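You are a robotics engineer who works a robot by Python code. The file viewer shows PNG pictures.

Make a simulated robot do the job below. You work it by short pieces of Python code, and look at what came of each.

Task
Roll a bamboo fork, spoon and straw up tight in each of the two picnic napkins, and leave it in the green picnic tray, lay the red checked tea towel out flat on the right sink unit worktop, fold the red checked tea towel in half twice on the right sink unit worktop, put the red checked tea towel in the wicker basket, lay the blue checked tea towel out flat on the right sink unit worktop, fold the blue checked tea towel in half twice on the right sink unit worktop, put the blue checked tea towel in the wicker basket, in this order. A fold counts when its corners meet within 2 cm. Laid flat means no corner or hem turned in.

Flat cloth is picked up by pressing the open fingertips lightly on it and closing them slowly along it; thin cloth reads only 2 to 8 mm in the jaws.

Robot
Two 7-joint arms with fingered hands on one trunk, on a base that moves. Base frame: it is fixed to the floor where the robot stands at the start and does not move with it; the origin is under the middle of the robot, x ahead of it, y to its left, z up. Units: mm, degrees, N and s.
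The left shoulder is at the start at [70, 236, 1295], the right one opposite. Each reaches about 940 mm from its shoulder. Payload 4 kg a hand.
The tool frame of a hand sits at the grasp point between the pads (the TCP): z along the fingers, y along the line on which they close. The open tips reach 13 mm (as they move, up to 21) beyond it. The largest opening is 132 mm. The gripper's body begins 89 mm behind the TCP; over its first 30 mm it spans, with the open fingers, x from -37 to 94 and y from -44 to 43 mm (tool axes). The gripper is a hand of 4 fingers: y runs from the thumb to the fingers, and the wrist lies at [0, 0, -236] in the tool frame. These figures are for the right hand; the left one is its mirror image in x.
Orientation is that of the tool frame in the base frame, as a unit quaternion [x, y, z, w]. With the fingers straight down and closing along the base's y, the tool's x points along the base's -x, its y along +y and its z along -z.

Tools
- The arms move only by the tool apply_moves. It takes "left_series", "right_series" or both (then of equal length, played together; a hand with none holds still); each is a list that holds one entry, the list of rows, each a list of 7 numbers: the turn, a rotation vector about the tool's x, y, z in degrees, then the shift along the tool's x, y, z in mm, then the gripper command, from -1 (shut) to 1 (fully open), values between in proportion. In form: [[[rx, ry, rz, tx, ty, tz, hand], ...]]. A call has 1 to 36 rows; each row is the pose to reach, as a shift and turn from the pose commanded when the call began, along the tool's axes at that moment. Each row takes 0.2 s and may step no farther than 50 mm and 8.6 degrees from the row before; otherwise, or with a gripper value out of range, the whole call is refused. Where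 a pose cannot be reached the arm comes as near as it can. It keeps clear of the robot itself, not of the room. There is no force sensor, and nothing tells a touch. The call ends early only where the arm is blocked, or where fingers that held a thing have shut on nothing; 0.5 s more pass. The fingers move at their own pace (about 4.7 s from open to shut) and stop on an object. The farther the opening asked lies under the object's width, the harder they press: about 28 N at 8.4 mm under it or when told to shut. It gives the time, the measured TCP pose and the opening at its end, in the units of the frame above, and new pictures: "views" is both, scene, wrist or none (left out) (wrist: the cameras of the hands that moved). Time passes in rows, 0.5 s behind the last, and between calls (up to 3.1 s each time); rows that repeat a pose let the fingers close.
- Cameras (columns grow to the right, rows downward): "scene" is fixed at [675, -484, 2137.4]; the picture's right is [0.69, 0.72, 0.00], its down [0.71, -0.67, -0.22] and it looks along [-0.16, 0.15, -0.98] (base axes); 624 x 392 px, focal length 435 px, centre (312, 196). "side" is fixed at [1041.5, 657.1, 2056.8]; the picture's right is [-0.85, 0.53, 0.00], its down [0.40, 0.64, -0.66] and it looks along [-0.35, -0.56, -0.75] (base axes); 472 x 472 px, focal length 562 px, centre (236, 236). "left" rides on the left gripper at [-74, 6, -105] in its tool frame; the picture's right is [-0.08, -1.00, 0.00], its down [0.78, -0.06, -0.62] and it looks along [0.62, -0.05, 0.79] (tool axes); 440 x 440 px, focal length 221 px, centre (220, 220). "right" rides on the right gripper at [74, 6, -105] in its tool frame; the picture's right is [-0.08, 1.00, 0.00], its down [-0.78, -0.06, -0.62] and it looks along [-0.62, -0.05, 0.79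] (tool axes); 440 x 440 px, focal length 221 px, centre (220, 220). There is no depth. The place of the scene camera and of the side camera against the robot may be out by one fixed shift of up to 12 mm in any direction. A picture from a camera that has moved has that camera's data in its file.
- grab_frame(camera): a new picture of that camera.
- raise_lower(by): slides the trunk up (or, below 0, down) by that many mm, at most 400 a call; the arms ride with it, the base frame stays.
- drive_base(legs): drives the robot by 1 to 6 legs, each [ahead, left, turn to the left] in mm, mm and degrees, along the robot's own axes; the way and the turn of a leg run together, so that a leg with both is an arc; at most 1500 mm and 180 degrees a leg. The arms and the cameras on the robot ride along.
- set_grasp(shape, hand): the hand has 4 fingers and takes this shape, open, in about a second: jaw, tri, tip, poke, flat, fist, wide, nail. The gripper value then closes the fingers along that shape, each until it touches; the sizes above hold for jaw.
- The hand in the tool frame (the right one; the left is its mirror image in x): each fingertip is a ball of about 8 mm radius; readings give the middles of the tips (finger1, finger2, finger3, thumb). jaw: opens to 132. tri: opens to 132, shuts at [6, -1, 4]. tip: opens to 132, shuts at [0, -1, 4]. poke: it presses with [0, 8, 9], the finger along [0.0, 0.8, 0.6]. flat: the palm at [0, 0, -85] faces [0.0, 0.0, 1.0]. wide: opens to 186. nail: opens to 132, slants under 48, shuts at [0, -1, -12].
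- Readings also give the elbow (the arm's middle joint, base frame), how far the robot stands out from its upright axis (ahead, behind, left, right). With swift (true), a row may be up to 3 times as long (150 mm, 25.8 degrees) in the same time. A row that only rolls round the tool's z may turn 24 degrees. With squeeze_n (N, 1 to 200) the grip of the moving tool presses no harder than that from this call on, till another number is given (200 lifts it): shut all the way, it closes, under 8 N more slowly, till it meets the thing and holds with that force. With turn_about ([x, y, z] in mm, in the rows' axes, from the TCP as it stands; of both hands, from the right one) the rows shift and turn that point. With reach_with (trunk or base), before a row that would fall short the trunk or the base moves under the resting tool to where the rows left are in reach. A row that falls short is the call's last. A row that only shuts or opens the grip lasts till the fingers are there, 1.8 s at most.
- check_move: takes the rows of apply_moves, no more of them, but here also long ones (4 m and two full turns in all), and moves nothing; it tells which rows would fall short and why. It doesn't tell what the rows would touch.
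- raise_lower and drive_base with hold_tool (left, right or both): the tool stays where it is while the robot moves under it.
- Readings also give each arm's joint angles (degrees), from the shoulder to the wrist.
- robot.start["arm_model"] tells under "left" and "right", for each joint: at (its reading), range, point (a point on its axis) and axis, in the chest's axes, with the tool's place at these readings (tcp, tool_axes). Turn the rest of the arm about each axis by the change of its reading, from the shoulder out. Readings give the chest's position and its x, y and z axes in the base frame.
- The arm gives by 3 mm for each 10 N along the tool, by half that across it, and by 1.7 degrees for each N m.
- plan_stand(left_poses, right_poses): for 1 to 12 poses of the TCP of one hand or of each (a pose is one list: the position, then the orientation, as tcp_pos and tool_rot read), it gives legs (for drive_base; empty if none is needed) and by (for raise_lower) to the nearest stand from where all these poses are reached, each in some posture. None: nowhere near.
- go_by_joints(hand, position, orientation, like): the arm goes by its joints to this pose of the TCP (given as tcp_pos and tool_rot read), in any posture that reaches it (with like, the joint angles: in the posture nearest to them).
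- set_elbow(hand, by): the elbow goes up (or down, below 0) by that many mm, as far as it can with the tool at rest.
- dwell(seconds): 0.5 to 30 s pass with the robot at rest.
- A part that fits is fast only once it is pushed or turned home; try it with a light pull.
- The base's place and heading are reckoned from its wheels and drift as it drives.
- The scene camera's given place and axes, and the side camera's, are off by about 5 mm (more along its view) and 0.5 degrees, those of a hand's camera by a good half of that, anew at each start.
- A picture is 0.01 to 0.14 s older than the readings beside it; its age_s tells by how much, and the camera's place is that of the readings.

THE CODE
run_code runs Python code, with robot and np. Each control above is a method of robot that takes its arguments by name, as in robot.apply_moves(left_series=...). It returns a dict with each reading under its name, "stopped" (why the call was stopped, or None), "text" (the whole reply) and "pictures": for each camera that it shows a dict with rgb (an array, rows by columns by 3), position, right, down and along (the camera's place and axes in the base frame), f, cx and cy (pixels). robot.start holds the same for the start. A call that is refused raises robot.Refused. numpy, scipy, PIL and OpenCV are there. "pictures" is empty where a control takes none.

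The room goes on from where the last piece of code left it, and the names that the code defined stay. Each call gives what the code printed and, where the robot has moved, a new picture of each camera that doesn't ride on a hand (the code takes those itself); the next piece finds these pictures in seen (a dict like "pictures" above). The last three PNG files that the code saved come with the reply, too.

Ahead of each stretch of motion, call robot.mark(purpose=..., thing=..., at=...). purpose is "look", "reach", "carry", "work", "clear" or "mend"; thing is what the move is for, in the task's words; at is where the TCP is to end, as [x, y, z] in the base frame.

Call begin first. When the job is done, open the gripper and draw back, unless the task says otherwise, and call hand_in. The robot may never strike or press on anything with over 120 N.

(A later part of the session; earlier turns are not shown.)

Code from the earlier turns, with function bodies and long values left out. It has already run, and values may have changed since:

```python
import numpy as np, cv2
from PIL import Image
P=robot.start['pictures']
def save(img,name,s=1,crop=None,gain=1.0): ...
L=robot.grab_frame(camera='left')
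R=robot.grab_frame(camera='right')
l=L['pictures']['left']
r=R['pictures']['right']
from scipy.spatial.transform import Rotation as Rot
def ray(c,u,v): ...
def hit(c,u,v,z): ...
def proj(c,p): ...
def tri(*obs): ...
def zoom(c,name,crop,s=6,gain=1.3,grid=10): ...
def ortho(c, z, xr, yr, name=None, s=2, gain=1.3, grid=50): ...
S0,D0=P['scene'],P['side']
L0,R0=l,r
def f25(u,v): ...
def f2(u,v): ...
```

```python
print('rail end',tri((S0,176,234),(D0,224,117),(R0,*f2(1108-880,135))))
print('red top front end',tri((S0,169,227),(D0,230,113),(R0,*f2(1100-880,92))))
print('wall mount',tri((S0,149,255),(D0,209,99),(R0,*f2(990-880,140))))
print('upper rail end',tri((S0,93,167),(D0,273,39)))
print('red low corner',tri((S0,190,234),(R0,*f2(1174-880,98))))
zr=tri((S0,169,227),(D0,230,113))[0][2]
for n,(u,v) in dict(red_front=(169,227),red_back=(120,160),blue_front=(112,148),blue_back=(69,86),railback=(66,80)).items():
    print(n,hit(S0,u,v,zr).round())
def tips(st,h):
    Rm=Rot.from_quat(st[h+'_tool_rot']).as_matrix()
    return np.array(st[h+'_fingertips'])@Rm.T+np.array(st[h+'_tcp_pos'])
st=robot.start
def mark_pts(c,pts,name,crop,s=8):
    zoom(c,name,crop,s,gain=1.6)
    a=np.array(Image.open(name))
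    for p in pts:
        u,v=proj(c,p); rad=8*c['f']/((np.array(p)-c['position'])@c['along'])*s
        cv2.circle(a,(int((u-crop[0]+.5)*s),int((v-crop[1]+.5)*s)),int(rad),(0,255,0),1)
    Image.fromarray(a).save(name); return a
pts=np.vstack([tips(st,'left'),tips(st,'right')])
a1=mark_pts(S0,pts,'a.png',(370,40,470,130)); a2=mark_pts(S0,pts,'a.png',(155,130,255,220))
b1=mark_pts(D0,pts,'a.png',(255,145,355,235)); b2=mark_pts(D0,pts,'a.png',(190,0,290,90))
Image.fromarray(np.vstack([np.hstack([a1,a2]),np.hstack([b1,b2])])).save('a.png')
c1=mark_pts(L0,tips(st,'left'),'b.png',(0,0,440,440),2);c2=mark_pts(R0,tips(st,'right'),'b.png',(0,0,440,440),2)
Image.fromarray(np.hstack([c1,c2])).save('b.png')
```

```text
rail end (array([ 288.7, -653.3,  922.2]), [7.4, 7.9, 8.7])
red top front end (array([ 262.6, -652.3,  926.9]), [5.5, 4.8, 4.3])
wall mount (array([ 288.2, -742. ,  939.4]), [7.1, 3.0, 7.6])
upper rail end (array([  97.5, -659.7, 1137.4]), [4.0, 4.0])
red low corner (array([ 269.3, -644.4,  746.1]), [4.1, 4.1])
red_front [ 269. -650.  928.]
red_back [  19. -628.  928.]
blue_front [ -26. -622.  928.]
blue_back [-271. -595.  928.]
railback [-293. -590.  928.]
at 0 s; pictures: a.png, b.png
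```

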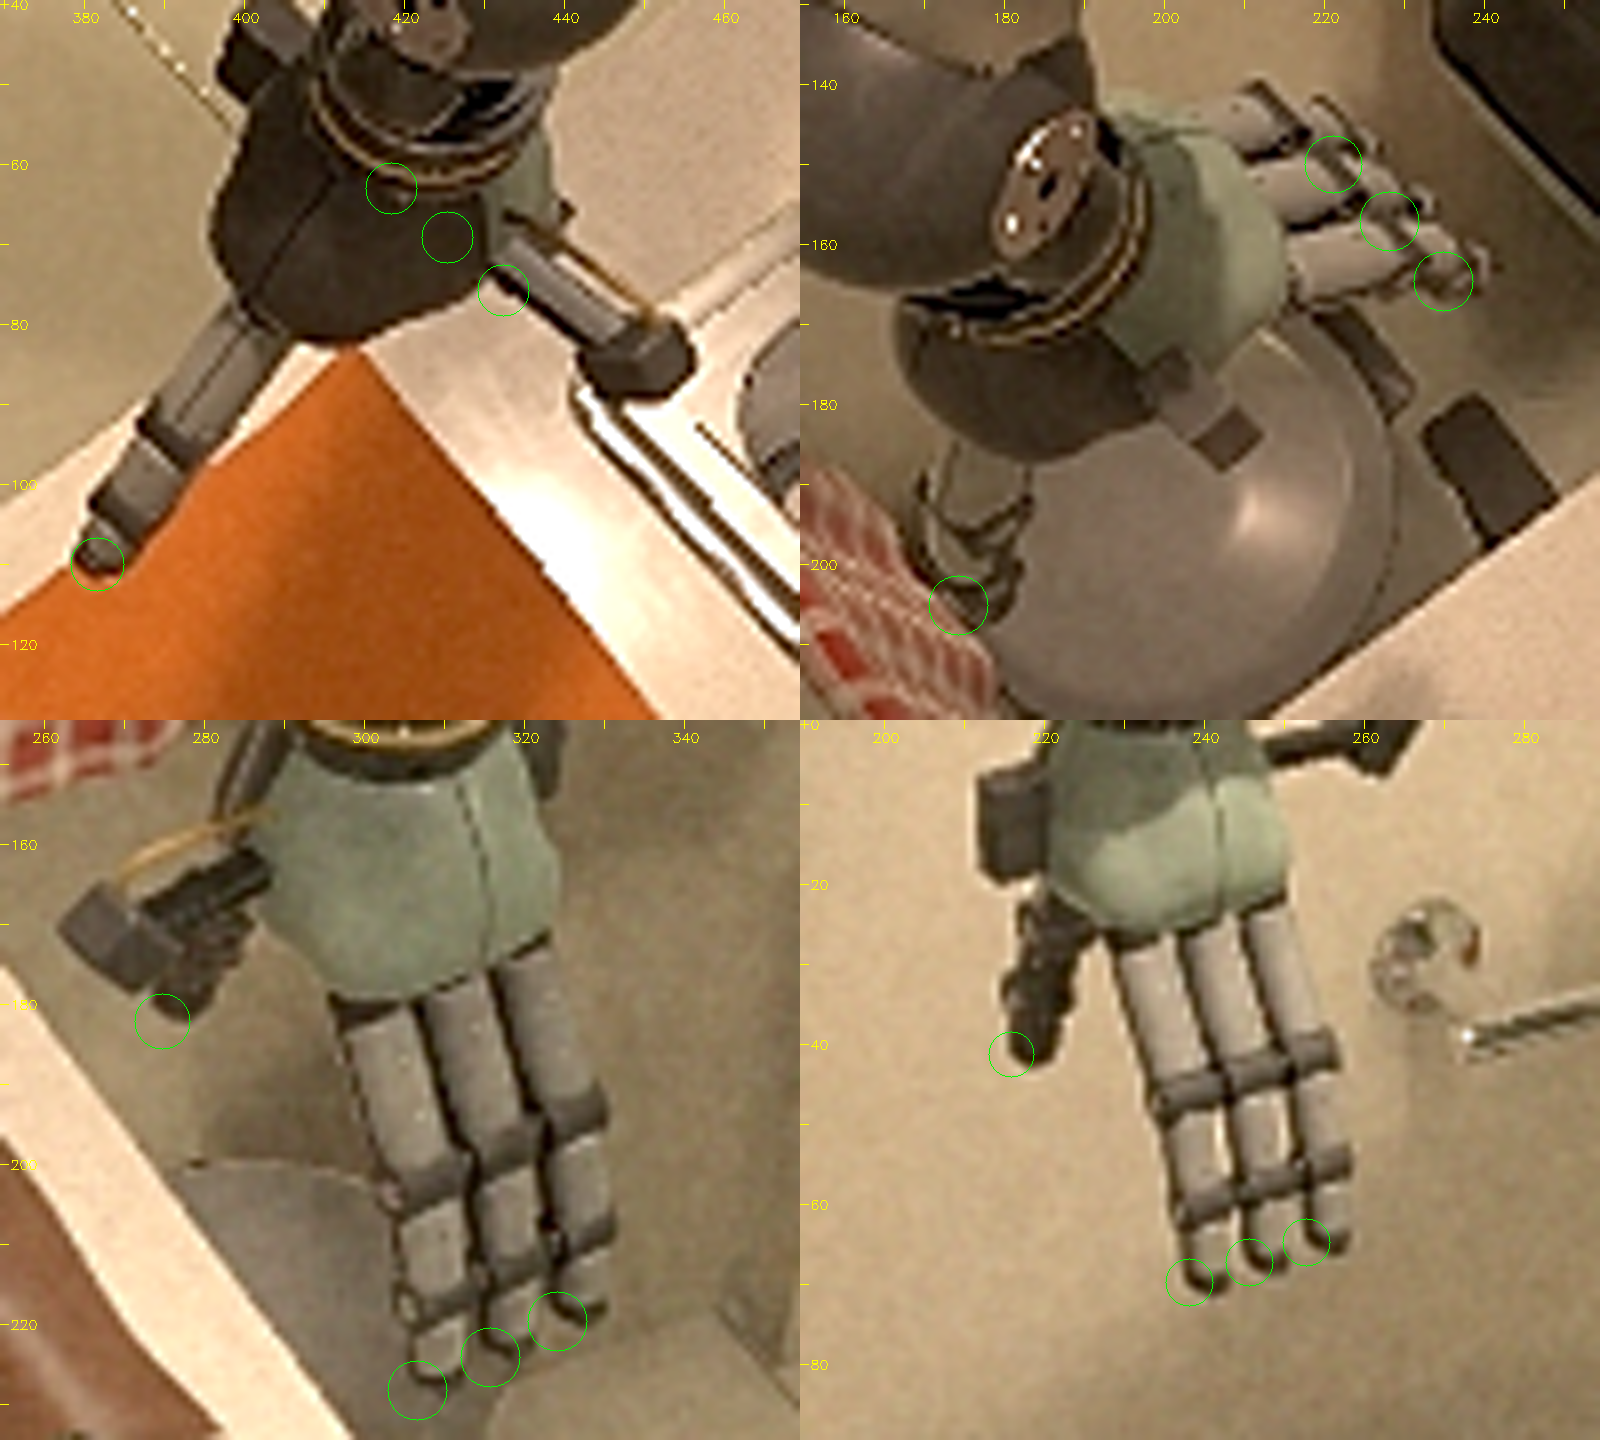

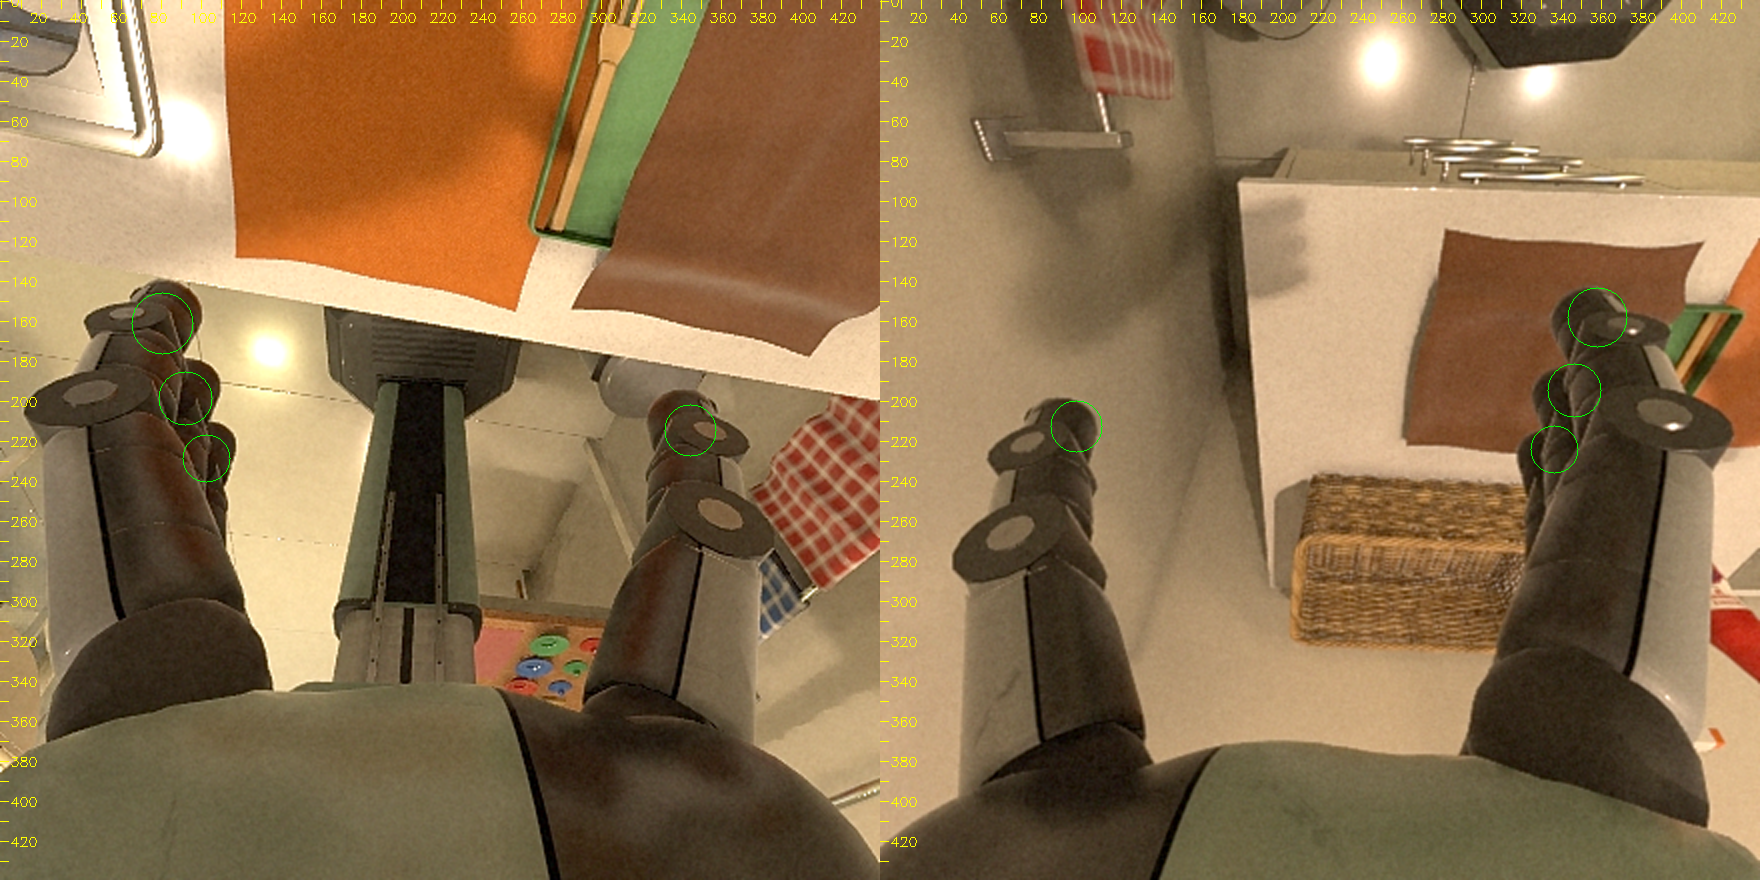

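```python
from scipy.optimize import least_squares
def adj(c,e):
    # e: shift along camera axes (mm), turn about camera axes (deg)
    M=np.stack([c['right'],c['down'],c['along']],1); U,_,Vt=np.linalg.svd(M); M=U@Vt
    M2=M@Rot.from_rotvec(np.radians(e[3:6])).as_matrix()
    d=dict(c); d['position']=np.array(c['position'])+M@np.array(e[:3]); d['right'],d['down'],d['along']=M2.T
    return d
PICS={'S0':('scene',S0),'D0':('side',D0),'L0':('left',L0),'R0':('right',R0)}
OBS={ # name: (on worktop height offset or None, observations)
'o_nr':(2,[('S0',350.4,128.4),('D0',295.7,245.3),('L0',257.6,155.6)]),
'o_nl':(2,[('S0',413.8,82.3),('D0',345.8,315.9),('L0',118.2,128.2)]),
'o_fl':(2,[('S0',467.8,144.1),('D0',251.8,354.3)]),
'b_nl':(2,[('S0',339.7,140.9),('D0',282.4,233.6),('L0',285.0,154.0),('R0',411.8,120.2)]),
'b_nr':(2,[('S0',272.1,189.4),('D0',244.3,176.9),('L0',404.6,178.0),('R0',282.8,114.2)]),
'b_fr':(None,[('S0',321.8,255.6),('D0',166.6,195.1),('R0',262.8,221.2)]),
'corner':(0,[('S0',212.1,220.1),('D0',226.8,137.6),('R0',179.2,90.2)]),
'redtop':(None,[('S0',169,227),('D0',230,113),('R0',109.7,45.8)]),
'traynl':(None,[('S0',368.6,142.6),('D0',273.2,251.5),('L0',266,115),('R0',429.5,154)]),
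}
tl,tr=tips(st,'left'),tips(st,'right')
def off(pic,p,dx,dy,s=8):
    u,v=proj(PICS[pic][1],p); return (pic,p,u+dx/s,v+dy/s)
KNOWN=[off('S0',tl[3],3,-12),off('S0',tr[2],10,-10),off('D0',tl[0],20,-32),off('D0',tl[1],18,-28),off('D0',tl[2],23,-29),off('D0',tl[3],22,-28),
       off('D0',tr[2],16,-10),off('D0',tr[1],15,-10),off('D0',tr[0],19,-10),off('D0',tr[3],21,-11),
       off('L0',tl[1],8,-11,2),off('L0',tl[3],-12,-12,2),off('R0',tr[1],-14,0,2),off('R0',tr[3],-4,-1,2)]
def BA(verbose=True):
    names=list(OBS); cams=['scene','side','left','right']; hp=[k for k,v in PICS.items() if v[0] in('left','right')]
    X0=[tri(*[(PICS[p][1],u,v) for p,u,v in OBS[n][1]])[0] for n in names]
    x0=np.concatenate([np.zeros(24),[918],np.zeros(3*len(hp)),np.concatenate(X0)])
    def cam(x,p,arm=True):
        k=cams.index(PICS[p][0]); c=adj(PICS[p][1],x[6*k:6*k+6])
        if p in hp and arm: c['position']=c['position']+x[25+3*hp.index(p):28+3*hp.index(p)]
        return c
    def res(x):
        r=[]; C={p:cam(x,p) for p in PICS}; X=x[25+3*len(hp):].reshape(-1,3)
        for n,p3 in zip(names,X):
            h,ob=OBS[n]
            if h is not None: r.append([(p3[2]-x[24]-h)/0.7])
            for p,u,v in ob: r.append((proj(C[p],p3)-[u,v])/0.5)
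        for p,p3,u,v in KNOWN: r.append((proj(cam(x,p,False),p3)-[u,v])/(2.0 if p in hp else 1.3))
        r+= [x[0:3]/8,x[3:6]/.5,x[6:9]/8,x[9:12]/.5,x[12:15]/2.5,x[15:18]/.3,x[18:21]/2.5,x[21:24]/.3,x[25:25+3*len(hp)]/2]
        return np.concatenate(r)
    s=least_squares(res,x0,loss='soft_l1'); x=s.x
    E={c:x[6*k:6*k+6] for k,c in enumerate(cams)}
    cov=np.linalg.inv(s.jac.T@s.jac)
    if verbose:
        for c in E: print(c,E[c].round(2))
        print('Z',x[24].round(1),'+-',np.sqrt(cov[24,24]).round(1),'rms',np.sqrt(np.mean(s.fun**2)).round(2),'arm',x[25:25+3*len(hp)].round(1))
        for n,p3 in zip(names,x[25+3*len(hp):].reshape(-1,3)): print(n,p3.round(1))
    return E,x[24]
E,Z=BA()
def cal(c,name): return adj(c,E[name])
Sc,Dc=cal(S0,'scene'),cal(D0,'side')
# worktop edges
for u,v in [(212.1,220.1),(260,184.4),(346,120),(384,92.8)]: print(hit(Sc,u,v,Z).round(1))
for u,v in [(226.8,137.6),(243.3,160),(359.5,315.5),(470,465)]: print(hit(Dc,u,v,Z).round(1))
```

```text
scene [ 2.26  1.3  -4.69 -0.18 -0.33  0.15]
side [-3.46  8.97 -5.14  0.06 -0.06 -0.13]
left [ 0.21  3.59 -5.31 -0.09  0.19  0.15]
right [ 3.06  0.16 -1.55 -0.06 -0.18  0.16]
Z 910.0 +- 2.6 rms 0.53 arm [ 0.1 -0.9  2.3  0.9  0.6 -0.4]
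o_nr [407.3 -77.7 911.9]
o_nl [435.5 167.8 911.9]
o_fl [683.6 137.8 912.1]
b_nl [ 414.3 -127.7  912.2]
b_nr [ 384.6 -373.7  911.9]
b_fr [ 623.1 -404.4  933.9]
corner [ 331.4 -560.6  909.9]
redtop [ 261.6 -659.1  914.8]
traynl [479.8 -75.9 929.5]
[ 331.1 -559.   910. ]
[ 348.1 -389.   910. ]
[379.4 -67.7 910. ]
[396.7  78.  910. ]
[ 332.3 -560.1  910. ]
[ 344.5 -441.1  910. ]
[405.1 183.8 910. ]
[445.1 573.1 910. ]
at 0 s; pictures: none, as the robot has not moved
```

```python
TH=np.radians(5.75)
WO=np.array([331.,-560.,910.]); WR=Rot.from_euler('z',-TH)
def W(a,b,h=0): return WO+WR.apply([a,b,h])
def toW(p): return WR.inv().apply(np.array(p,float)-WO)
DOWN=Rot.from_quat([0,1,0,0])
def ori(yaw=0,pitch=0,roll=0):
    # yaw about the vertical from 'closing along b'; pitch>0: the top of the hand leans to +a; roll>0: top leans to +b
    return WR*Rot.from_euler('y',pitch,degrees=True)*Rot.from_euler('x',-roll,degrees=True)*Rot.from_euler('z',yaw,degrees=True)*DOWN
def G(gap): return float(np.clip(gap/66.-1,-1,1))
CMD={h:[np.array(st[h+'_tcp_pos'],float),Rot.from_quat(st[h+'_tool_rot']),132.] for h in('left','right')}
LAST=dict(st); PROF=[]
def path(h,wps,v=40.,w=7.5,start=None):
    # wps: (pos,rot,gap[,rows]); None keeps the value
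    p,R,g=start or CMD[h]; out=[]
    for wp in wps:
        p2=p if wp[0] is None else np.array(wp[0],float); R2=R if wp[1] is None else wp[1]; g2=g if wp[2] is None else wp[2]
        dr=(R.inv()*R2).as_rotvec()
        n=max(1,int(np.ceil(np.linalg.norm(p2-p)/v-1e-6)),int(np.ceil(np.degrees(np.linalg.norm(dr))/w-1e-6)))
        if len(wp)>3: n=max(wp[3],int(np.ceil(np.linalg.norm(p2-p)/49.)),int(np.ceil(np.degrees(np.linalg.norm(dr))/8.5)))
        for i in range(1,n+1):
            t=i/n; out.append((p+(p2-p)*t,R*Rot.from_rotvec(dr*t),g2))
        p,R,g=p2,R2,g2
    return out
def curve(h,pts,R2=None,g2=None,n=None,v=45.,w=8.0,start=None,rot_span=(0,1)):
    # one flowing Bezier path through control points, eased at both ends
    p,R,g=start or CMD[h]; R2=R2 if R2 is not None else R; g2=g if g2 is None else g2
    C=np.array([p]+[np.array(q,float) for q in pts]); from scipy.special import comb
    tt=np.linspace(0,1,400)[:,None]; k=len(C)-1
    B=sum(comb(k,i)*tt**i*(1-tt)**(k-i)*C[i] for i in range(k+1))
    s=np.r_[0,np.cumsum(np.linalg.norm(np.diff(B,axis=0),axis=1))]+np.linspace(0,1e-6,400)
    dr=(R.inv()*R2).as_rotvec(); ang=np.degrees(np.linalg.norm(dr))/(rot_span[1]-rot_span[0])
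    n0=int(np.ceil(max(s[-1]/v,ang/w)*1.2)); n=max(n or 0,n0,2)
    out=[]
    for i in range(1,n+1):
        t=i/n; e=0.6*t+0.4*(3*t*t-2*t**3)
        q=np.array([np.interp(e*s[-1],s,B[:,j]) for j in range(3)])
        er=np.clip((e-rot_span[0])/(rot_span[1]-rot_span[0]),0,1)
        out.append((q,R*Rot.from_rotvec(dr*er),g2))
    return out
def rows_of(h,seq,start=None):
    p,R,_=start or CMD[h]
    return [[*map(float,np.degrees((R.inv()*R2).as_rotvec())),*map(float,R.inv().apply(p2-p)),G(g)] for p2,R2,g in seq]
def report(r,hands=('left','right')):
    for h in hands:
        p=np.array(r[h+'_tcp_pos']); Rm=Rot.from_quat(r[h+'_tool_rot'])
        print(h,'W',toW(p).round(1),'err',WR.inv().apply(p-CMD[h][0]).round(1),'rot err',np.degrees((CMD[h][1].inv()*Rm).as_rotvec()).round(1),'gap',r[h+'_finger_gap'],r[h+'_shape'])
        print('   tips',r[h+'_fingertips'],'tip h',toW(tips(r,h))[:,2].round(1))
        print('   q',r[h+'_joint angles'],'elbow',r[h+'_elbow'])
    print('t',r['time'],'chest',r['chest position'],'stopped',r['stopped'])
def sync(r,hands=('left','right')):
    for h in hands: CMD[h][0]=np.array(r[h+'_tcp_pos'],float); CMD[h][1]=Rot.from_quat(r[h+'_tool_rot'])
def run(left=None,right=None,quiet=False,**kw):
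    global LAST
    seqs={h:list(s) for h,s in(('left',left),('right',right)) if s}
    n=max(len(s) for s in seqs.values())
    for s in seqs.values(): s+= [s[-1]]*(n-len(s))
    k=int(np.ceil(n/36)); m=int(np.ceil(n/k))
    for i in range(0,n,m):
        a={h+'_series':[rows_of(h,s[i:i+m])] for h,s in seqs.items()}
        r=robot.apply_moves(**a,**kw); LAST=r
        for h,s in seqs.items(): CMD[h]=list(s[i:i+m][-1])
        for h in seqs: PROF.append((h,r[h+'_shape'],r[h+'_finger_gap'],r[h+'_fingertips']))
        if r['stopped']: print('STOPPED',r['text']); break
    if not quiet: report(r,list(seqs))
    return r
def check(left=None,right=None):
    a={h+'_series':[rows_of(h,s)] for h,s in(('left',left),('right',right)) if s}
    try: r=robot.check_move(**a); print(r['text'])
    except robot.Refused as e: print('refused',e)
def cam(name):
    c=robot.grab_frame(camera=name)['pictures'][name]; return c
# arm model
AM=robot.start['arm_model']
def fk(h,q):
    m=AM[h]; Rm=np.eye(3); t=np.zeros(3); pts=[]
    for i in range(7):
        ax=np.array(m['axis'][i]); ax/=np.linalg.norm(ax); pt=np.array(m['point'][i])
        pts.append(Rm@pt+t)
        Ri=Rot.from_rotvec(ax*np.radians(q[i]-m['at'][i])).as_matrix()
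        t=t+Rm@(pt-Ri@pt); Rm=Rm@Ri
    return Rm@np.array(m['tcp'])+t,Rot.from_matrix(Rm@np.array(m['tool_axes']).T),np.array(pts)
def ik(h,p,R,q0,chest=None,wq=0.02):
    ch=np.array(LAST['chest position']) if chest is None else np.array(chest,float)
    rg=np.array(AM[h]['range']); mid=rg.mean(1); half=(rg[:,1]-rg[:,0])/2
    def f(q):
        a,b,_=fk(h,q)
        return np.r_[a+ch-p,np.degrees((R.inv()*b).as_rotvec())*5,wq*(q-q0),3*((q-mid)/half)**6]
    s=least_squares(f,np.clip(q0,rg[:,0]+.1,rg[:,1]-.1),bounds=(rg[:,0],rg[:,1]))
    return s.x,np.linalg.norm(s.fun[:6]),fk(h,s.x)[2]+ch
for h,b in(('left',690),('right',590)):
    q=np.array(st[h+'_joint angles'])
    for a,pit in[(100,0),(100,-30),(100,-60),(100,0),(100,30),(100,55),(200,50),(200,0),(200,-60)]:
        q,e,pp=ik(h,W(a,b,40),ori(90,pit),q); print(h,a,pit,q.round(),round(e,1),'elbow',pp[3].round())
def sq(b,a): return [(W(a,b,120),ori(90,0),60)]+[(W(a,b,40),ori(90,p),60) for p in(0,-30,-60,-30,0,30,45,55)]
check(left=sq(690,100)); check(right=sq(590,100)[:1]+sq(590,100)[1:])
```

```text
left 100 0 [ 107.   24. -119.  105.  -65.    9.  -17.] 0.0 elbow [ 388.  353. 1375.]
left 100 -30 [ 102.   30. -118.  127.  -65.  -34.   -3.] 0.0 elbow [ 380.  387. 1348.]
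left 100 -60 [  81.   34. -117.  132.  -61.  -86.  -10.] 0.0 elbow [ 367.  408. 1237.]
left 100 0 [ 105.   25. -117.  105.  -67.    8.  -18.] 0.0 elbow [ 389.  357. 1367.]
left 100 30 [ 104.    2. -137.   68.  -72.   55.  -40.] 0.1 elbow [ 413.  229. 1360.]
left 100 55 [  99.   -5. -147.   58.  -84.   74.  -58.] 70.7 elbow [ 415.  189. 1323.]
left 200 50 [  98.   -6. -147.   47.  -81.   71.  -58.] 113.4 elbow [ 414.  182. 1317.]
left 200 0 [ 104.   15. -121.   79.  -65.   18.  -31.] 0.0 elbow [ 407.  297. 1362.]
left 200 -60 [  89.   37. -127.  119.   -6.  -69.  -58.] 0.1 elbow [ 364.  422. 1271.]
right 100 0 [-66. 147.  59. 120. -48.   6.   2.] 129.6 elbow [ 356. -402. 1406.]
right 100 -30 [-66. 147.  56. 131. -47. -24.   1.] 135.1 elbow [ 356. -403. 1405.]
right 100 -60 [-66. 147.  37. 140. -13. -63. -29.] 166.0 elbow [ 356. -409. 1397.]
right 100 0 [-66. 147.  59. 120. -48.   6.   2.] 129.6 elbow [ 356. -402. 1406.]
right 100 30 [-66. 147.  55. 111. -45.  33.   2.] 161.4 elbow [ 356. -403. 1405.]
right 100 55 [-66. 147.  49. 105. -37.  53.   8.] 205.3 elbow [ 356. -405. 1402.]
right 200 50 [-66. 147.  49.  98. -39.  50.   2.] 236.9 elbow [ 356. -404. 1402.]
right 200 0 [-66. 147.  56. 110. -46.   9.  -7.] 151.0 elbow [ 356. -403. 1405.]
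right 200 -60 [-66. 147.  42. 128. -21. -53. -25.] 158.2 elbow [ 356. -407. 1399.]
left hand would fall short: row 4, 8, 9 (row 4: joint 3, 5 at its end (1 is at the shoulder); short by 1.0 mm and 4.0 degrees; no clear posture reaches the last pose from here; it does with the base 71.0 mm ahead and 71.0 to the left; it does with the tool turned by [-7.0, -10.0, 9.0] degrees about the base axes; with reach_with the robot looks for a place from which the rows are in reach)
left fingertips at the last pose, as now bent (base frame): [[454.0, 145.0, 1008.0], [452.0, 122.0, 1008.0], [450.0, 99.0, 1008.0], [539.0, 113.0, 886.0]]
right hand would fall short: row 1, 2, 3, 4, 5, 6, 7, 8, 9 (row 1: joint 1, 2, 5 at its end (1 is at the shoulder); short by 166.0 mm and 24.0 degrees; another posture of the arm reaches the last pose; with reach_with the robot looks for a place from which the rows are in reach)
right fingertips at the last pose, as now bent (base frame): [[440.0, 0.0, 1008.0], [443.0, 23.0, 1008.0], [445.0, 45.0, 1008.0], [529.0, 14.0, 887.0]]
at 0 s; pictures: scene, side
```

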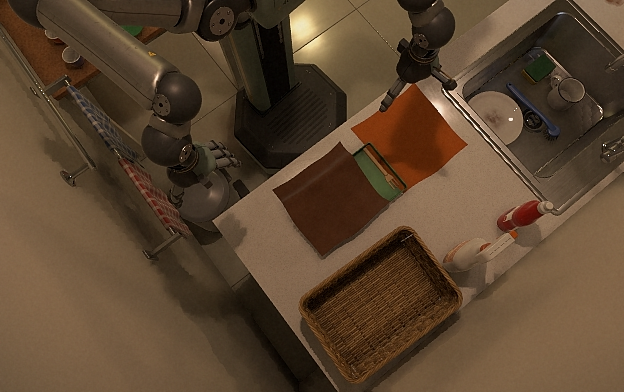

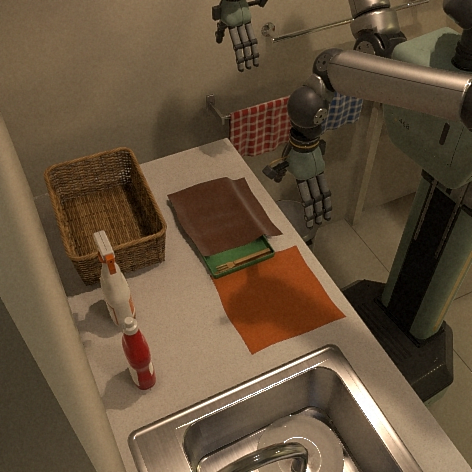

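```python
# fast FK / IK
def _prep(h):
    m=AM[h]; ax=np.array(m['axis']); ax/=np.linalg.norm(ax,axis=1)[:,None]
    K=np.array([[[0,-a[2],a[1]],[a[2],0,-a[0]],[-a[1],a[0],0]] for a in ax])
    U,_,Vt=np.linalg.svd(np.array(m['tool_axes']).T)
    return ax,np.array(m['point']),K,K@K,np.array(m['at']),np.array(m['tcp']),U@Vt,np.array(m['range'])
PRE={h:_prep(h) for h in AM}
def fkj(h,q):
    ax,pt,K,K2,at,tcp,T,rg=PRE[h]; d=np.radians(q-at); Rm=np.eye(3); t=np.zeros(3); P_=[];A_=[]
    for i in range(7):
        P_.append(Rm@pt[i]+t); A_.append(Rm@ax[i])
        Ri=np.eye(3)+np.sin(d[i])*K[i]+(1-np.cos(d[i]))*K2[i]
        t=t+Rm@(pt[i]-Ri@pt[i]); Rm=Rm@Ri
    p=Rm@tcp+t; P_=np.array(P_);A_=np.array(A_)
    return p,Rm@T,P_,np.vstack([np.cross(A_,p-P_).T,A_.T*300])
def ik2(h,p,R,q0,chest=None,head=0.,it=60,k=0.6):
    ch=np.array(LAST['chest position']) if chest is None else np.array(chest,float)
    H=Rot.from_euler('z',head,degrees=True); pl=H.inv().apply(p-ch); Rl=(H.inv()*R).as_matrix()
    rg=PRE[h][7]; mid=rg.mean(1); half=(rg[:,1]-rg[:,0])/2; q=np.array(q0,float)
    for i in range(it):
        a,b,P_,J=fkj(h,q); e=np.r_[pl-a,Rot.from_matrix(Rl@b.T).as_rotvec()*300]
        u=(q-mid)/half; w=np.ones(7)
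        for _ in range(3):
            Jw=J*w; Jp=Jw.T@np.linalg.inv(Jw@Jw.T+np.eye(6)*50)
            z=-k*0.15*u**7*(i<it-8)*w
            dq=Jp@e+(np.eye(7)-Jp@Jw)@z; dq*=w
            bad=((u>0.999)&(dq>0))|((u<-0.999)&(dq<0))
            if not bad.any(): break
            w[bad]=0
        dq=np.degrees(dq); dq*=min(1,15/max(np.abs(dq).max(),1e-9)); q=np.clip(q+dq,rg[:,0],rg[:,1])
    a,b,P_,J=fkj(h,q); e=np.r_[pl-a,Rot.from_matrix(Rl@b.T).as_rotvec()*300]
    return q,np.linalg.norm(e),H.apply(P_)+ch,np.min(half-np.abs(q-mid))
rng=np.random.default_rng(0)
def fams(h,p,R,n=40,**kw):
    rg=PRE[h][7]; out=[]
    for _ in range(n):
        q,e,pp,m=ik2(h,p,R,rng.uniform(rg[:,0],rg[:,1]),it=100,**kw)
        if e<2 and not any(np.abs(q-o[0]).max()<25 for o in out): out.append((q,pp,m))
    return out
for h,b in(('left',690),('right',590)):
    for pit in(-60,0,45):
        print(h,pit)
        for q,pp,m in fams(h,W(100,b,40),ori(90,pit)): print('   ',q.round(),'elbow',pp[3].round(),'margin',round(m))
```

```text
left -60
    [-23.  -5. -23. 133.  29. -48. 153.] elbow [-37. 191. 966.] margin 11
    [  82.   34. -118.  132.  -60.  -86.  -10.] elbow [ 368.  408. 1239.] margin 12
left 0
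    [ 105.   25. -116.  105.  -68.    8.  -18.] elbow [ 389.  358. 1365.] margin 16
left 45
right -60
    [-12. -17. -52. 114.  71. -26. 140.] elbow [  23. -110.  974.] margin 6
    [  47.   17.  -86.  117.  -39. -108.  -53.] elbow [ 324. -307. 1067.] margin 7
    [  59.   17. -101.  118.  -11. -106.  -66.] elbow [ 360. -310. 1116.] margin 9
right 0
    [ 104.    5. -115.   94.  -66.   13.    5.] elbow [ 411. -236. 1369.] margin 18
right 45
    [  81.   -8. -146.   29.   68.  111.   97.] elbow [ 403. -168. 1217.] margin 1
at 0 s; pictures: none, as the robot has not moved
```

```python
QN={'left':np.array([105,25,-116,105,-68,8,-18.]),'right':np.array([104,5,-115,94,-66,13,5.])}
def span(h,p,f,chest,head=0.,q0=None):
    q0,e,pp,m=ik2(h,p,f(0),QN[h] if q0 is None else q0,chest,head)
    if e>2: return None
    res=[]
    for sg in(-1,1):
        q=q0.copy(); last=0
        for a in range(5,100,5):
            q2,e,pp,m=ik2(h,p,f(sg*a),q,chest,head,it=25)
            if e>2 or m<2: break
            q=q2; last=sg*a
        res.append(last)
    return res,q0.round()
for cz in(1150,1295,1380,1455):
  for a in(60,130):
    ch=[3,-2,cz]
    print(cz,a,'pitch L',span('left',W(a,690,40),lambda t:ori(90,t),ch)[0],'R',span('right',W(a,590,40),lambda t:ori(90,t),ch)[0],
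      '| roll L',span('left',W(a+60,640,40),lambda t:ori(180,0,t),ch),'R',span('right',W(a+60,640,40),lambda t:ori(0,0,t),ch))
```

```text
1150 60 pitch L [-30, 35] R [-50, 70] | roll L ([-35, 95], array([ 124.,   16., -117.,  100.,  -68.,   30.,   76.])) R ([-95, 10], array([ 122.,   -3., -115.,   84.,  -67.,   35.,   93.]))
1150 130 pitch L [-65, 25] R [-55, 30] | roll L ([-25, 95], array([ 121.,    9., -121.,   81.,  -70.,   34.,   64.])) R ([-95, 5], array([ 119.,   -9., -121.,   64.,  -70.,   41.,   79.]))
1295 60 pitch L [-45, 40] R [-40, 45] | roll L ([-35, 95], array([ 104.,   17., -115.,   97.,  -68.,   10.,   74.])) R ([-95, 10], array([ 102.,   -3., -113.,   80.,  -68.,   16.,   90.]))
1295 130 pitch L [-80, 30] R [-50, 30] | roll L ([-25, 95], array([ 101.,   10., -116.,   78.,  -69.,   16.,   62.])) R ([-95, 5], array([  99.,   -8., -116.,   60.,  -70.,   21.,   76.]))
1380 60 pitch L [-70, 40] R [-40, 40] | roll L ([-30, 95], array([  91.,   16., -113.,   90.,  -67.,    1.,   68.])) R ([-95, 10], array([  89.,   -4., -112.,   73.,  -69.,    6.,   84.]))
1380 130 pitch L [-95, 25] R [-45, 25] | roll L ([-25, 95], array([  89.,    9., -113.,   70.,  -68.,    7.,   57.])) R ([-95, 5], array([  87.,  -10., -113.,   50.,  -70.,   12.,   69.]))
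1455 60 pitch L [-95, 35] R [-40, 35] | roll L ([-25, 95], array([  79.,   15., -110.,   81.,  -66.,   -7.,   61.])) R ([-95, 10], array([  77.,   -6., -109.,   62.,  -68.,   -3.,   75.]))
1455 130 pitch L [-95, 25] R [-95, 20] | roll L ([-20, 75], array([  78.,    7., -109.,   60.,  -67.,   -0.,   49.])) R ([-90, 0], array([  75.,  -15., -111.,   33.,  -69.,    6.,   58.]))
at 0 s; pictures: none, as the robot has not moved
```

```python
def orl(h,pitch,lean): return ori(90,pitch,lean if h=='left' else -lean)
def span2(h,p,lean,chest,head=0.,lim=140):
    q=QN[h].copy()
    for l_ in range(0,lean+1,5): q,e,pp,m=ik2(h,p,orl(h,0,l_),q,chest,head,it=30)
    if e>2: return None
    res=[];q0=q
    for sg in(-1,1):
        q=q0.copy(); last=0
        for a in range(5,lim,5):
            q2,e,pp,m=ik2(h,p,orl(h,sg*a,lean),q,chest,head,it=25)
            if e>2 or m<3: break
            q=q2; last=sg*a
        res.append(last)
    return res
for cz in(1295,1400):
  for a in(60,120,180):
    ch=[3,-2,cz]
    print(cz,a,[ (l_,span2('left',W(a,695,60),l_,ch),span2('right',W(a,605,60),l_,ch)) for l_ in(0,20,30,45,60)])
```

```text
1295 60 [(0, [-45, 35], [-40, 45]), (20, [-45, 45], [-50, 85]), (30, [-135, 50], [-50, 100]), (45, [-135, 90], [-135, 135]), (60, [-135, 135], [-135, 135])]
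1295 120 [(0, [-80, 30], [-50, 30]), (20, [-135, 35], [-85, 65]), (30, [-135, 40], [-135, 75]), (45, [-135, 75], [-135, 115]), (60, [-135, 105], [-135, 135])]
1295 180 [(0, [-60, 20], [-55, 20]), (20, [-135, 25], [-70, 40]), (30, [-135, 30], [-135, 55]), (45, [-135, 55], [-135, 75]), (60, [-135, 70], [-135, 135])]
1400 60 [(0, [-70, 35], [-40, 40]), (20, [-135, 45], [-75, 70]), (30, [-135, 50], [-135, 80]), (45, [-135, 80], [-135, 100]), (60, [-135, 100], [-135, 135])]
1400 120 [(0, [-50, 30], [-45, 25]), (20, [-135, 35], [-55, 45]), (30, [-135, 40], [-135, 60]), (45, [-135, 60], [-135, 75]), (60, [-135, 70], [-135, 105])]
1400 180 [(0, [-135, 20], [-50, 15]), (20, [-135, 25], [-130, 30]), (30, [-135, 30], [-135, 45]), (45, [-135, 40], [-135, 55]), (60, [-135, 45], [-135, 70])]
at 0 s; pictures: none, as the robot has not moved
```

```python
robot.mark(purpose='reach',thing='orange picnic napkin',at=W(175,660,15).tolist())
s=curve('left',[W(170,650,200),W(175,660,75)],ori(90))
r=run(left=s,views='wrist'); L1=r['pictures']['left']
zoom(L1,'a.png',(0,0,440,440),3,gain=1.1,grid=20)
# preview of the right arm's posture change
qT,e,pp,m=ik2('right',W(55,235,170),ori(90),QN['right']); print(qT.round(),e,m)
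q0=np.array(r['right_joint angles'])
for t in np.linspace(0,1,7):
    a,b,P_,J=fkj('right',q0+(qT-q0)*t); print((a+r['chest position']).round(),(P_[3]+r['chest position']).round(),b[:,2].round(2))
```

```text
left W [173.9 660.7  75.6] err [-1.1  0.7  0.6] rot err [-0.2  0.1 -0.1] gap 131.8 jaw
   tips [[-22.7, 73.9, 4.6], [0.6, 74.5, 4.8], [23.1, 74.0, 4.5], [-0.2, -75.8, 3.9]] tip h [71.3 71.1 71.4 71.4]
   q [108.1, 15.3, -117.7, 87.1, -67.9, 18.6, -24.4] elbow [399.8, 299.9, 1387.2]
t 3.6 chest [4.0, -1.8, 1294.6] stopped None
[ 137.   63. -128.  127.  -82.   19.  -26.] 1.2847488265620012e-13 1.6343324368509968
[ 345. -491. 1260.] [  48. -476. 1546.] [ 0.01 -0.   -1.  ]
[ 311. -515. 1193.] [  -5. -530. 1465.] [ 0.09  0.19 -0.98]
[ 320. -476. 1120.] [  -4. -566. 1378.] [ 0.11  0.38 -0.92]
[ 351. -404. 1075.] [  46. -582. 1316.] [ 0.05  0.48 -0.88]
[ 378. -336. 1059.] [ 118. -581. 1303.] [-0.03  0.45 -0.89]
[ 395. -306. 1060.] [ 180. -563. 1341.] [-0.06  0.28 -0.96]
[ 409. -332. 1080.] [ 207. -533. 1415.] [ 0.  0. -1.]
at 4 s; pictures: scene, side, a.png
```

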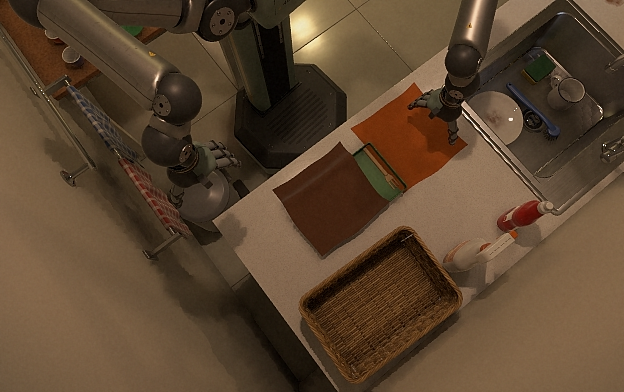

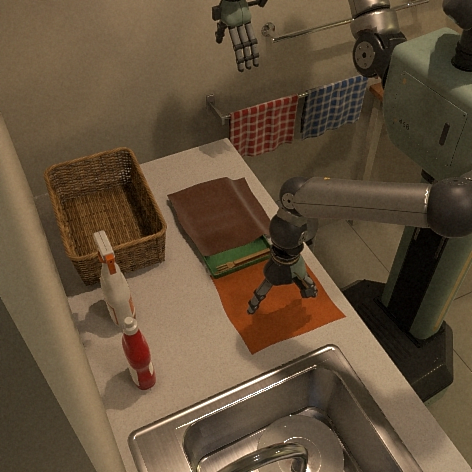

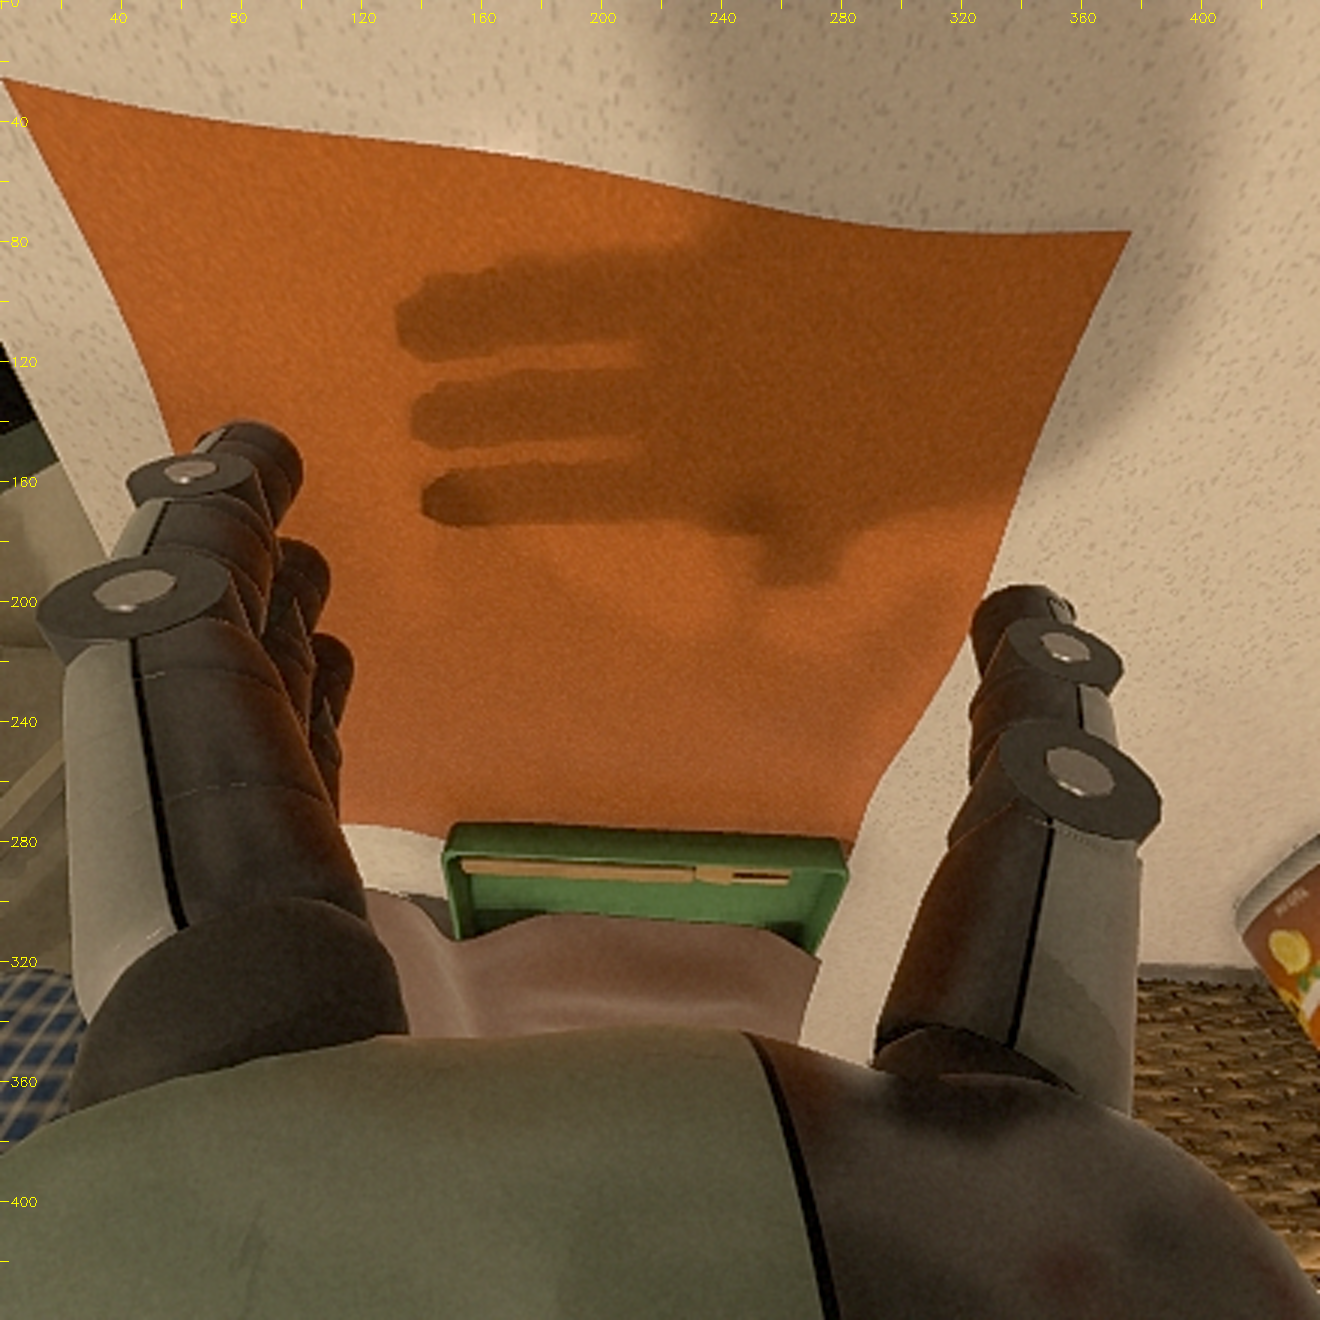

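```python
def f3(u,v): return (u+.5)/3-.5,(v+.5)/3-.5
PICS['L1']=('left',L1)
OBS['o_nl'][1].append(('L1',*f3(1,79))); OBS['o_fl'][1].append(('L1',*f3(1132,231)))
OBS['traynl'][1].append(('L1',*f3(446,855)))
OBS['trayfl']=(None,[('S0',405.5,186.5),('D0',214.5,274.5),('L1',*f3(845,873))])
S1,D1=seen['scene'],seen['side']
E,Z=BA()
zoom(D1,'a.png',(200,50,400,180),7)
pts=tips(LAST,'left')
a1=mark_pts(cal(S1,'scene'),pts,'b.png',(390,70,490,160)); a2=mark_pts(cal(D1,'side'),pts,'b.png',(235,235,335,325))
Image.fromarray(np.hstack([a1,a2])).save('b.png')
zoom(L1,'c.png',(110,255,300,350),7,gain=1.1)
```

```text
scene [ 3.22  1.71 -4.63 -0.18 -0.39  0.18]
side [-2.87  7.79 -4.35  0.03 -0.09 -0.07]
left [ 0.13  3.71 -5.3  -0.04  0.25  0.09]
right [ 3.08  0.15 -1.55 -0.06 -0.2   0.15]
Z 909.6 +- 2.1 rms 0.53 arm [-0.1 -0.8  2.3  0.8  0.4 -0.4  0.5  0.2  0. ]
o_nr [407.3 -77.9 911.5]
o_nl [435.5 167.9 911.4]
o_fl [683.4 136.1 911.6]
b_nl [ 414.3 -127.9  911.7]
b_nr [ 384.7 -374.1  911.5]
b_fr [ 623.  -404.7  933.8]
corner [ 331.3 -561.   909.5]
redtop [ 261.4 -659.6  914.2]
traynl [479.6 -76.1 929.1]
trayfl [647.  -94.1 928.2]
at 4 s; pictures: a.png, b.png, c.png
```

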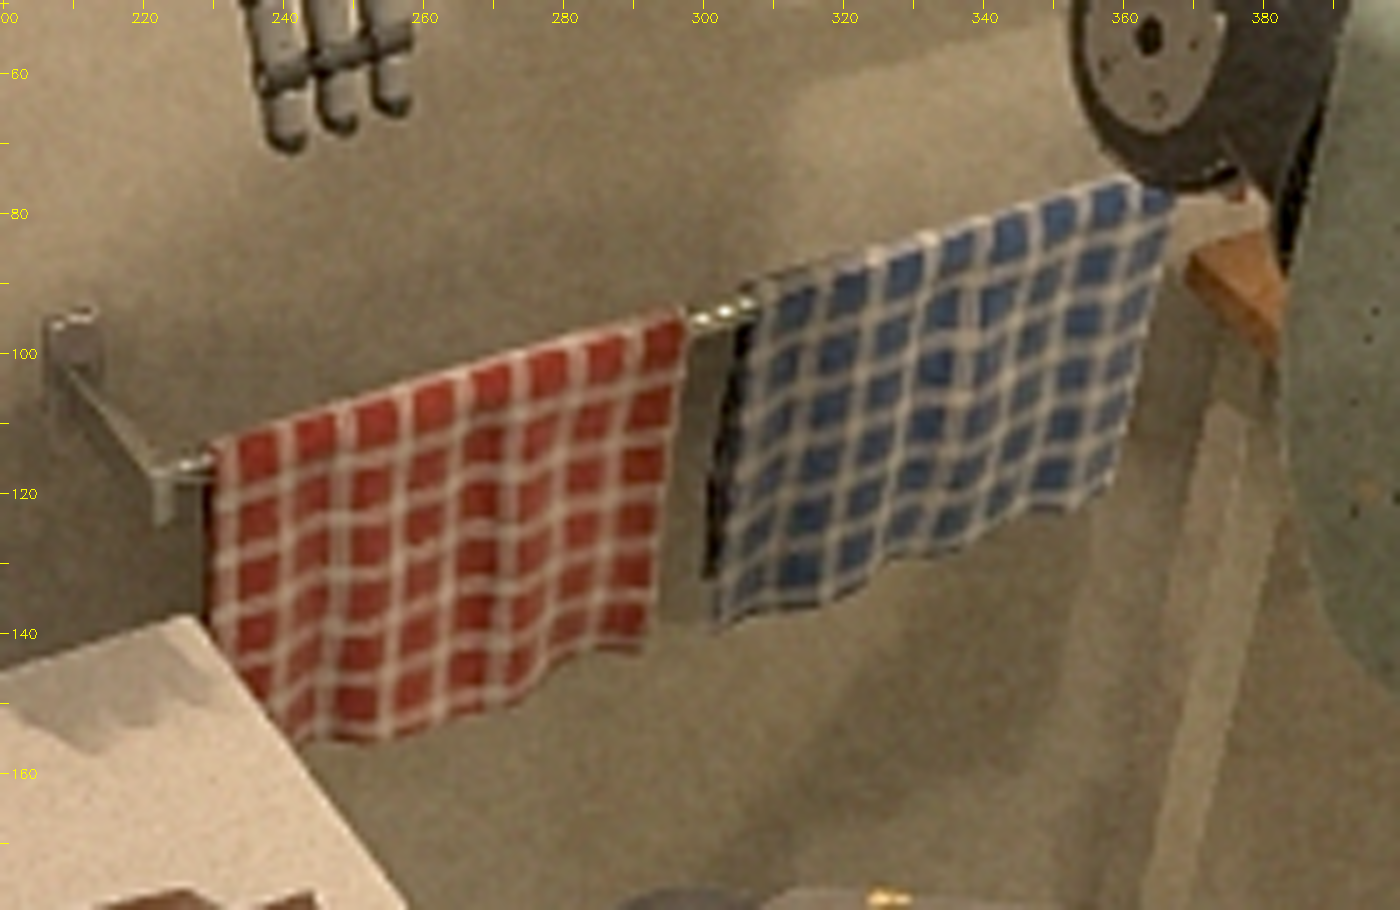

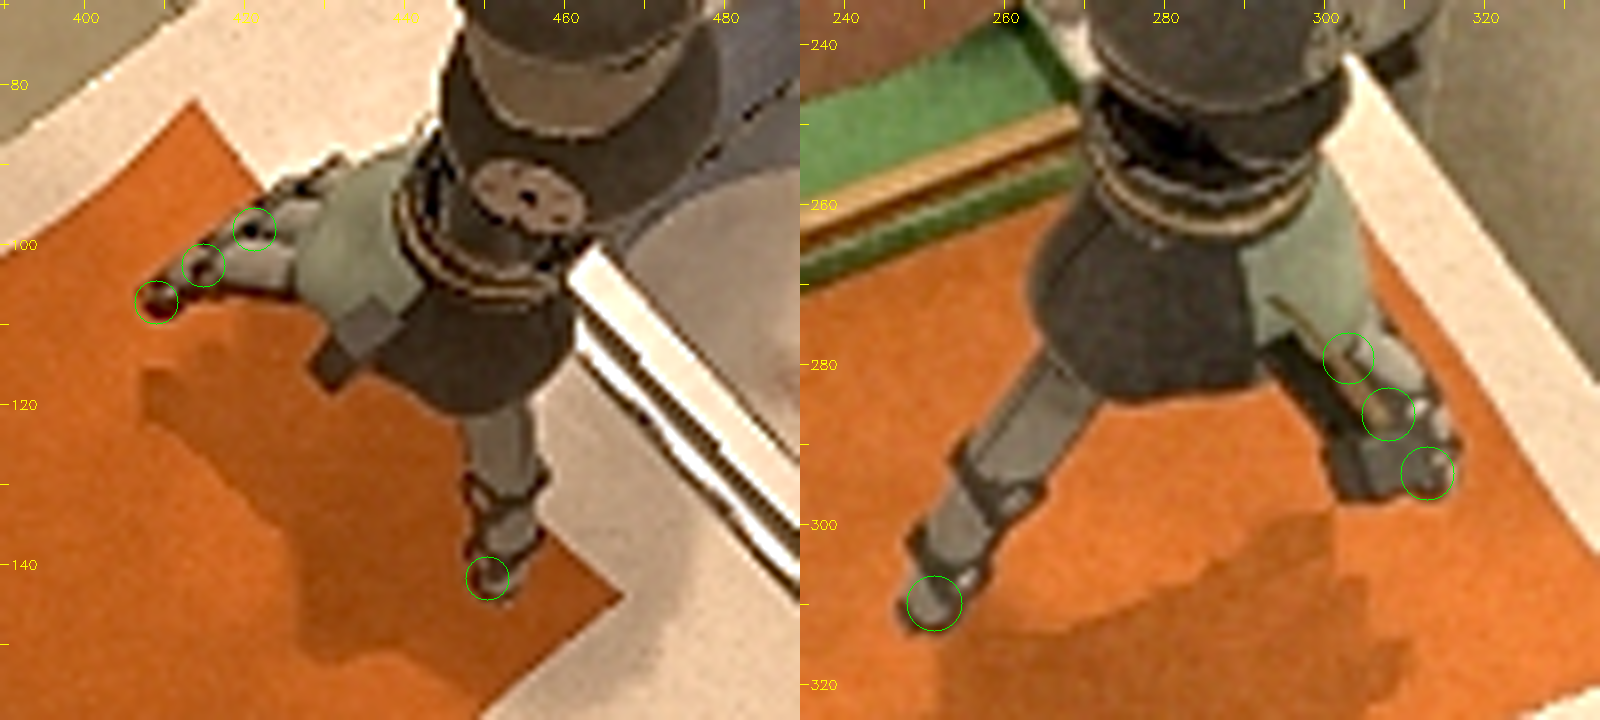

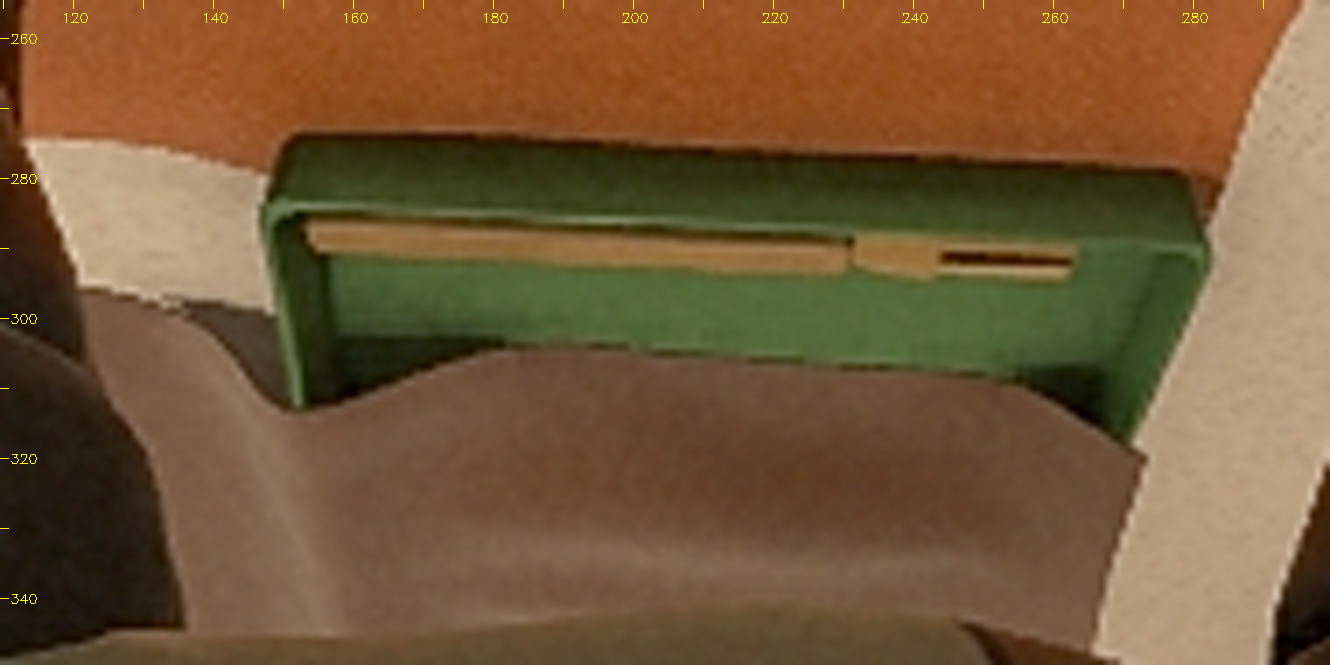

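```python
CMD['left'][0]=CMD['left'][0]+WR.apply([-0.8,0.5,0.4])
r=run(left=path('left',[(W(175,660,28),None,None,2),(W(175,660,14),None,None,3)]),views='wrist'); L2=r['pictures']['left']
zoom(L2,'a.png',(0,0,440,440),2,gain=1.1,grid=20)
```

```text
left W [174.9 659.8  14. ] err [-0.1 -0.2  0. ] rot err [-0.2  0.1 -0.1] gap 131.8 jaw
   tips [[-22.7, 73.9, 4.6], [0.6, 74.5, 4.8], [23.1, 74.0, 4.5], [-0.2, -75.8, 3.9]] tip h [9.7 9.5 9.8 9.8]
   q [102.3, 13.6, -121.0, 84.4, -63.0, 14.6, -24.7] elbow [410.0, 290.9, 1353.0]
t 4.9 chest [4.2, -1.8, 1295.6] stopped None
at 5 s; pictures: scene, side, a.png
```

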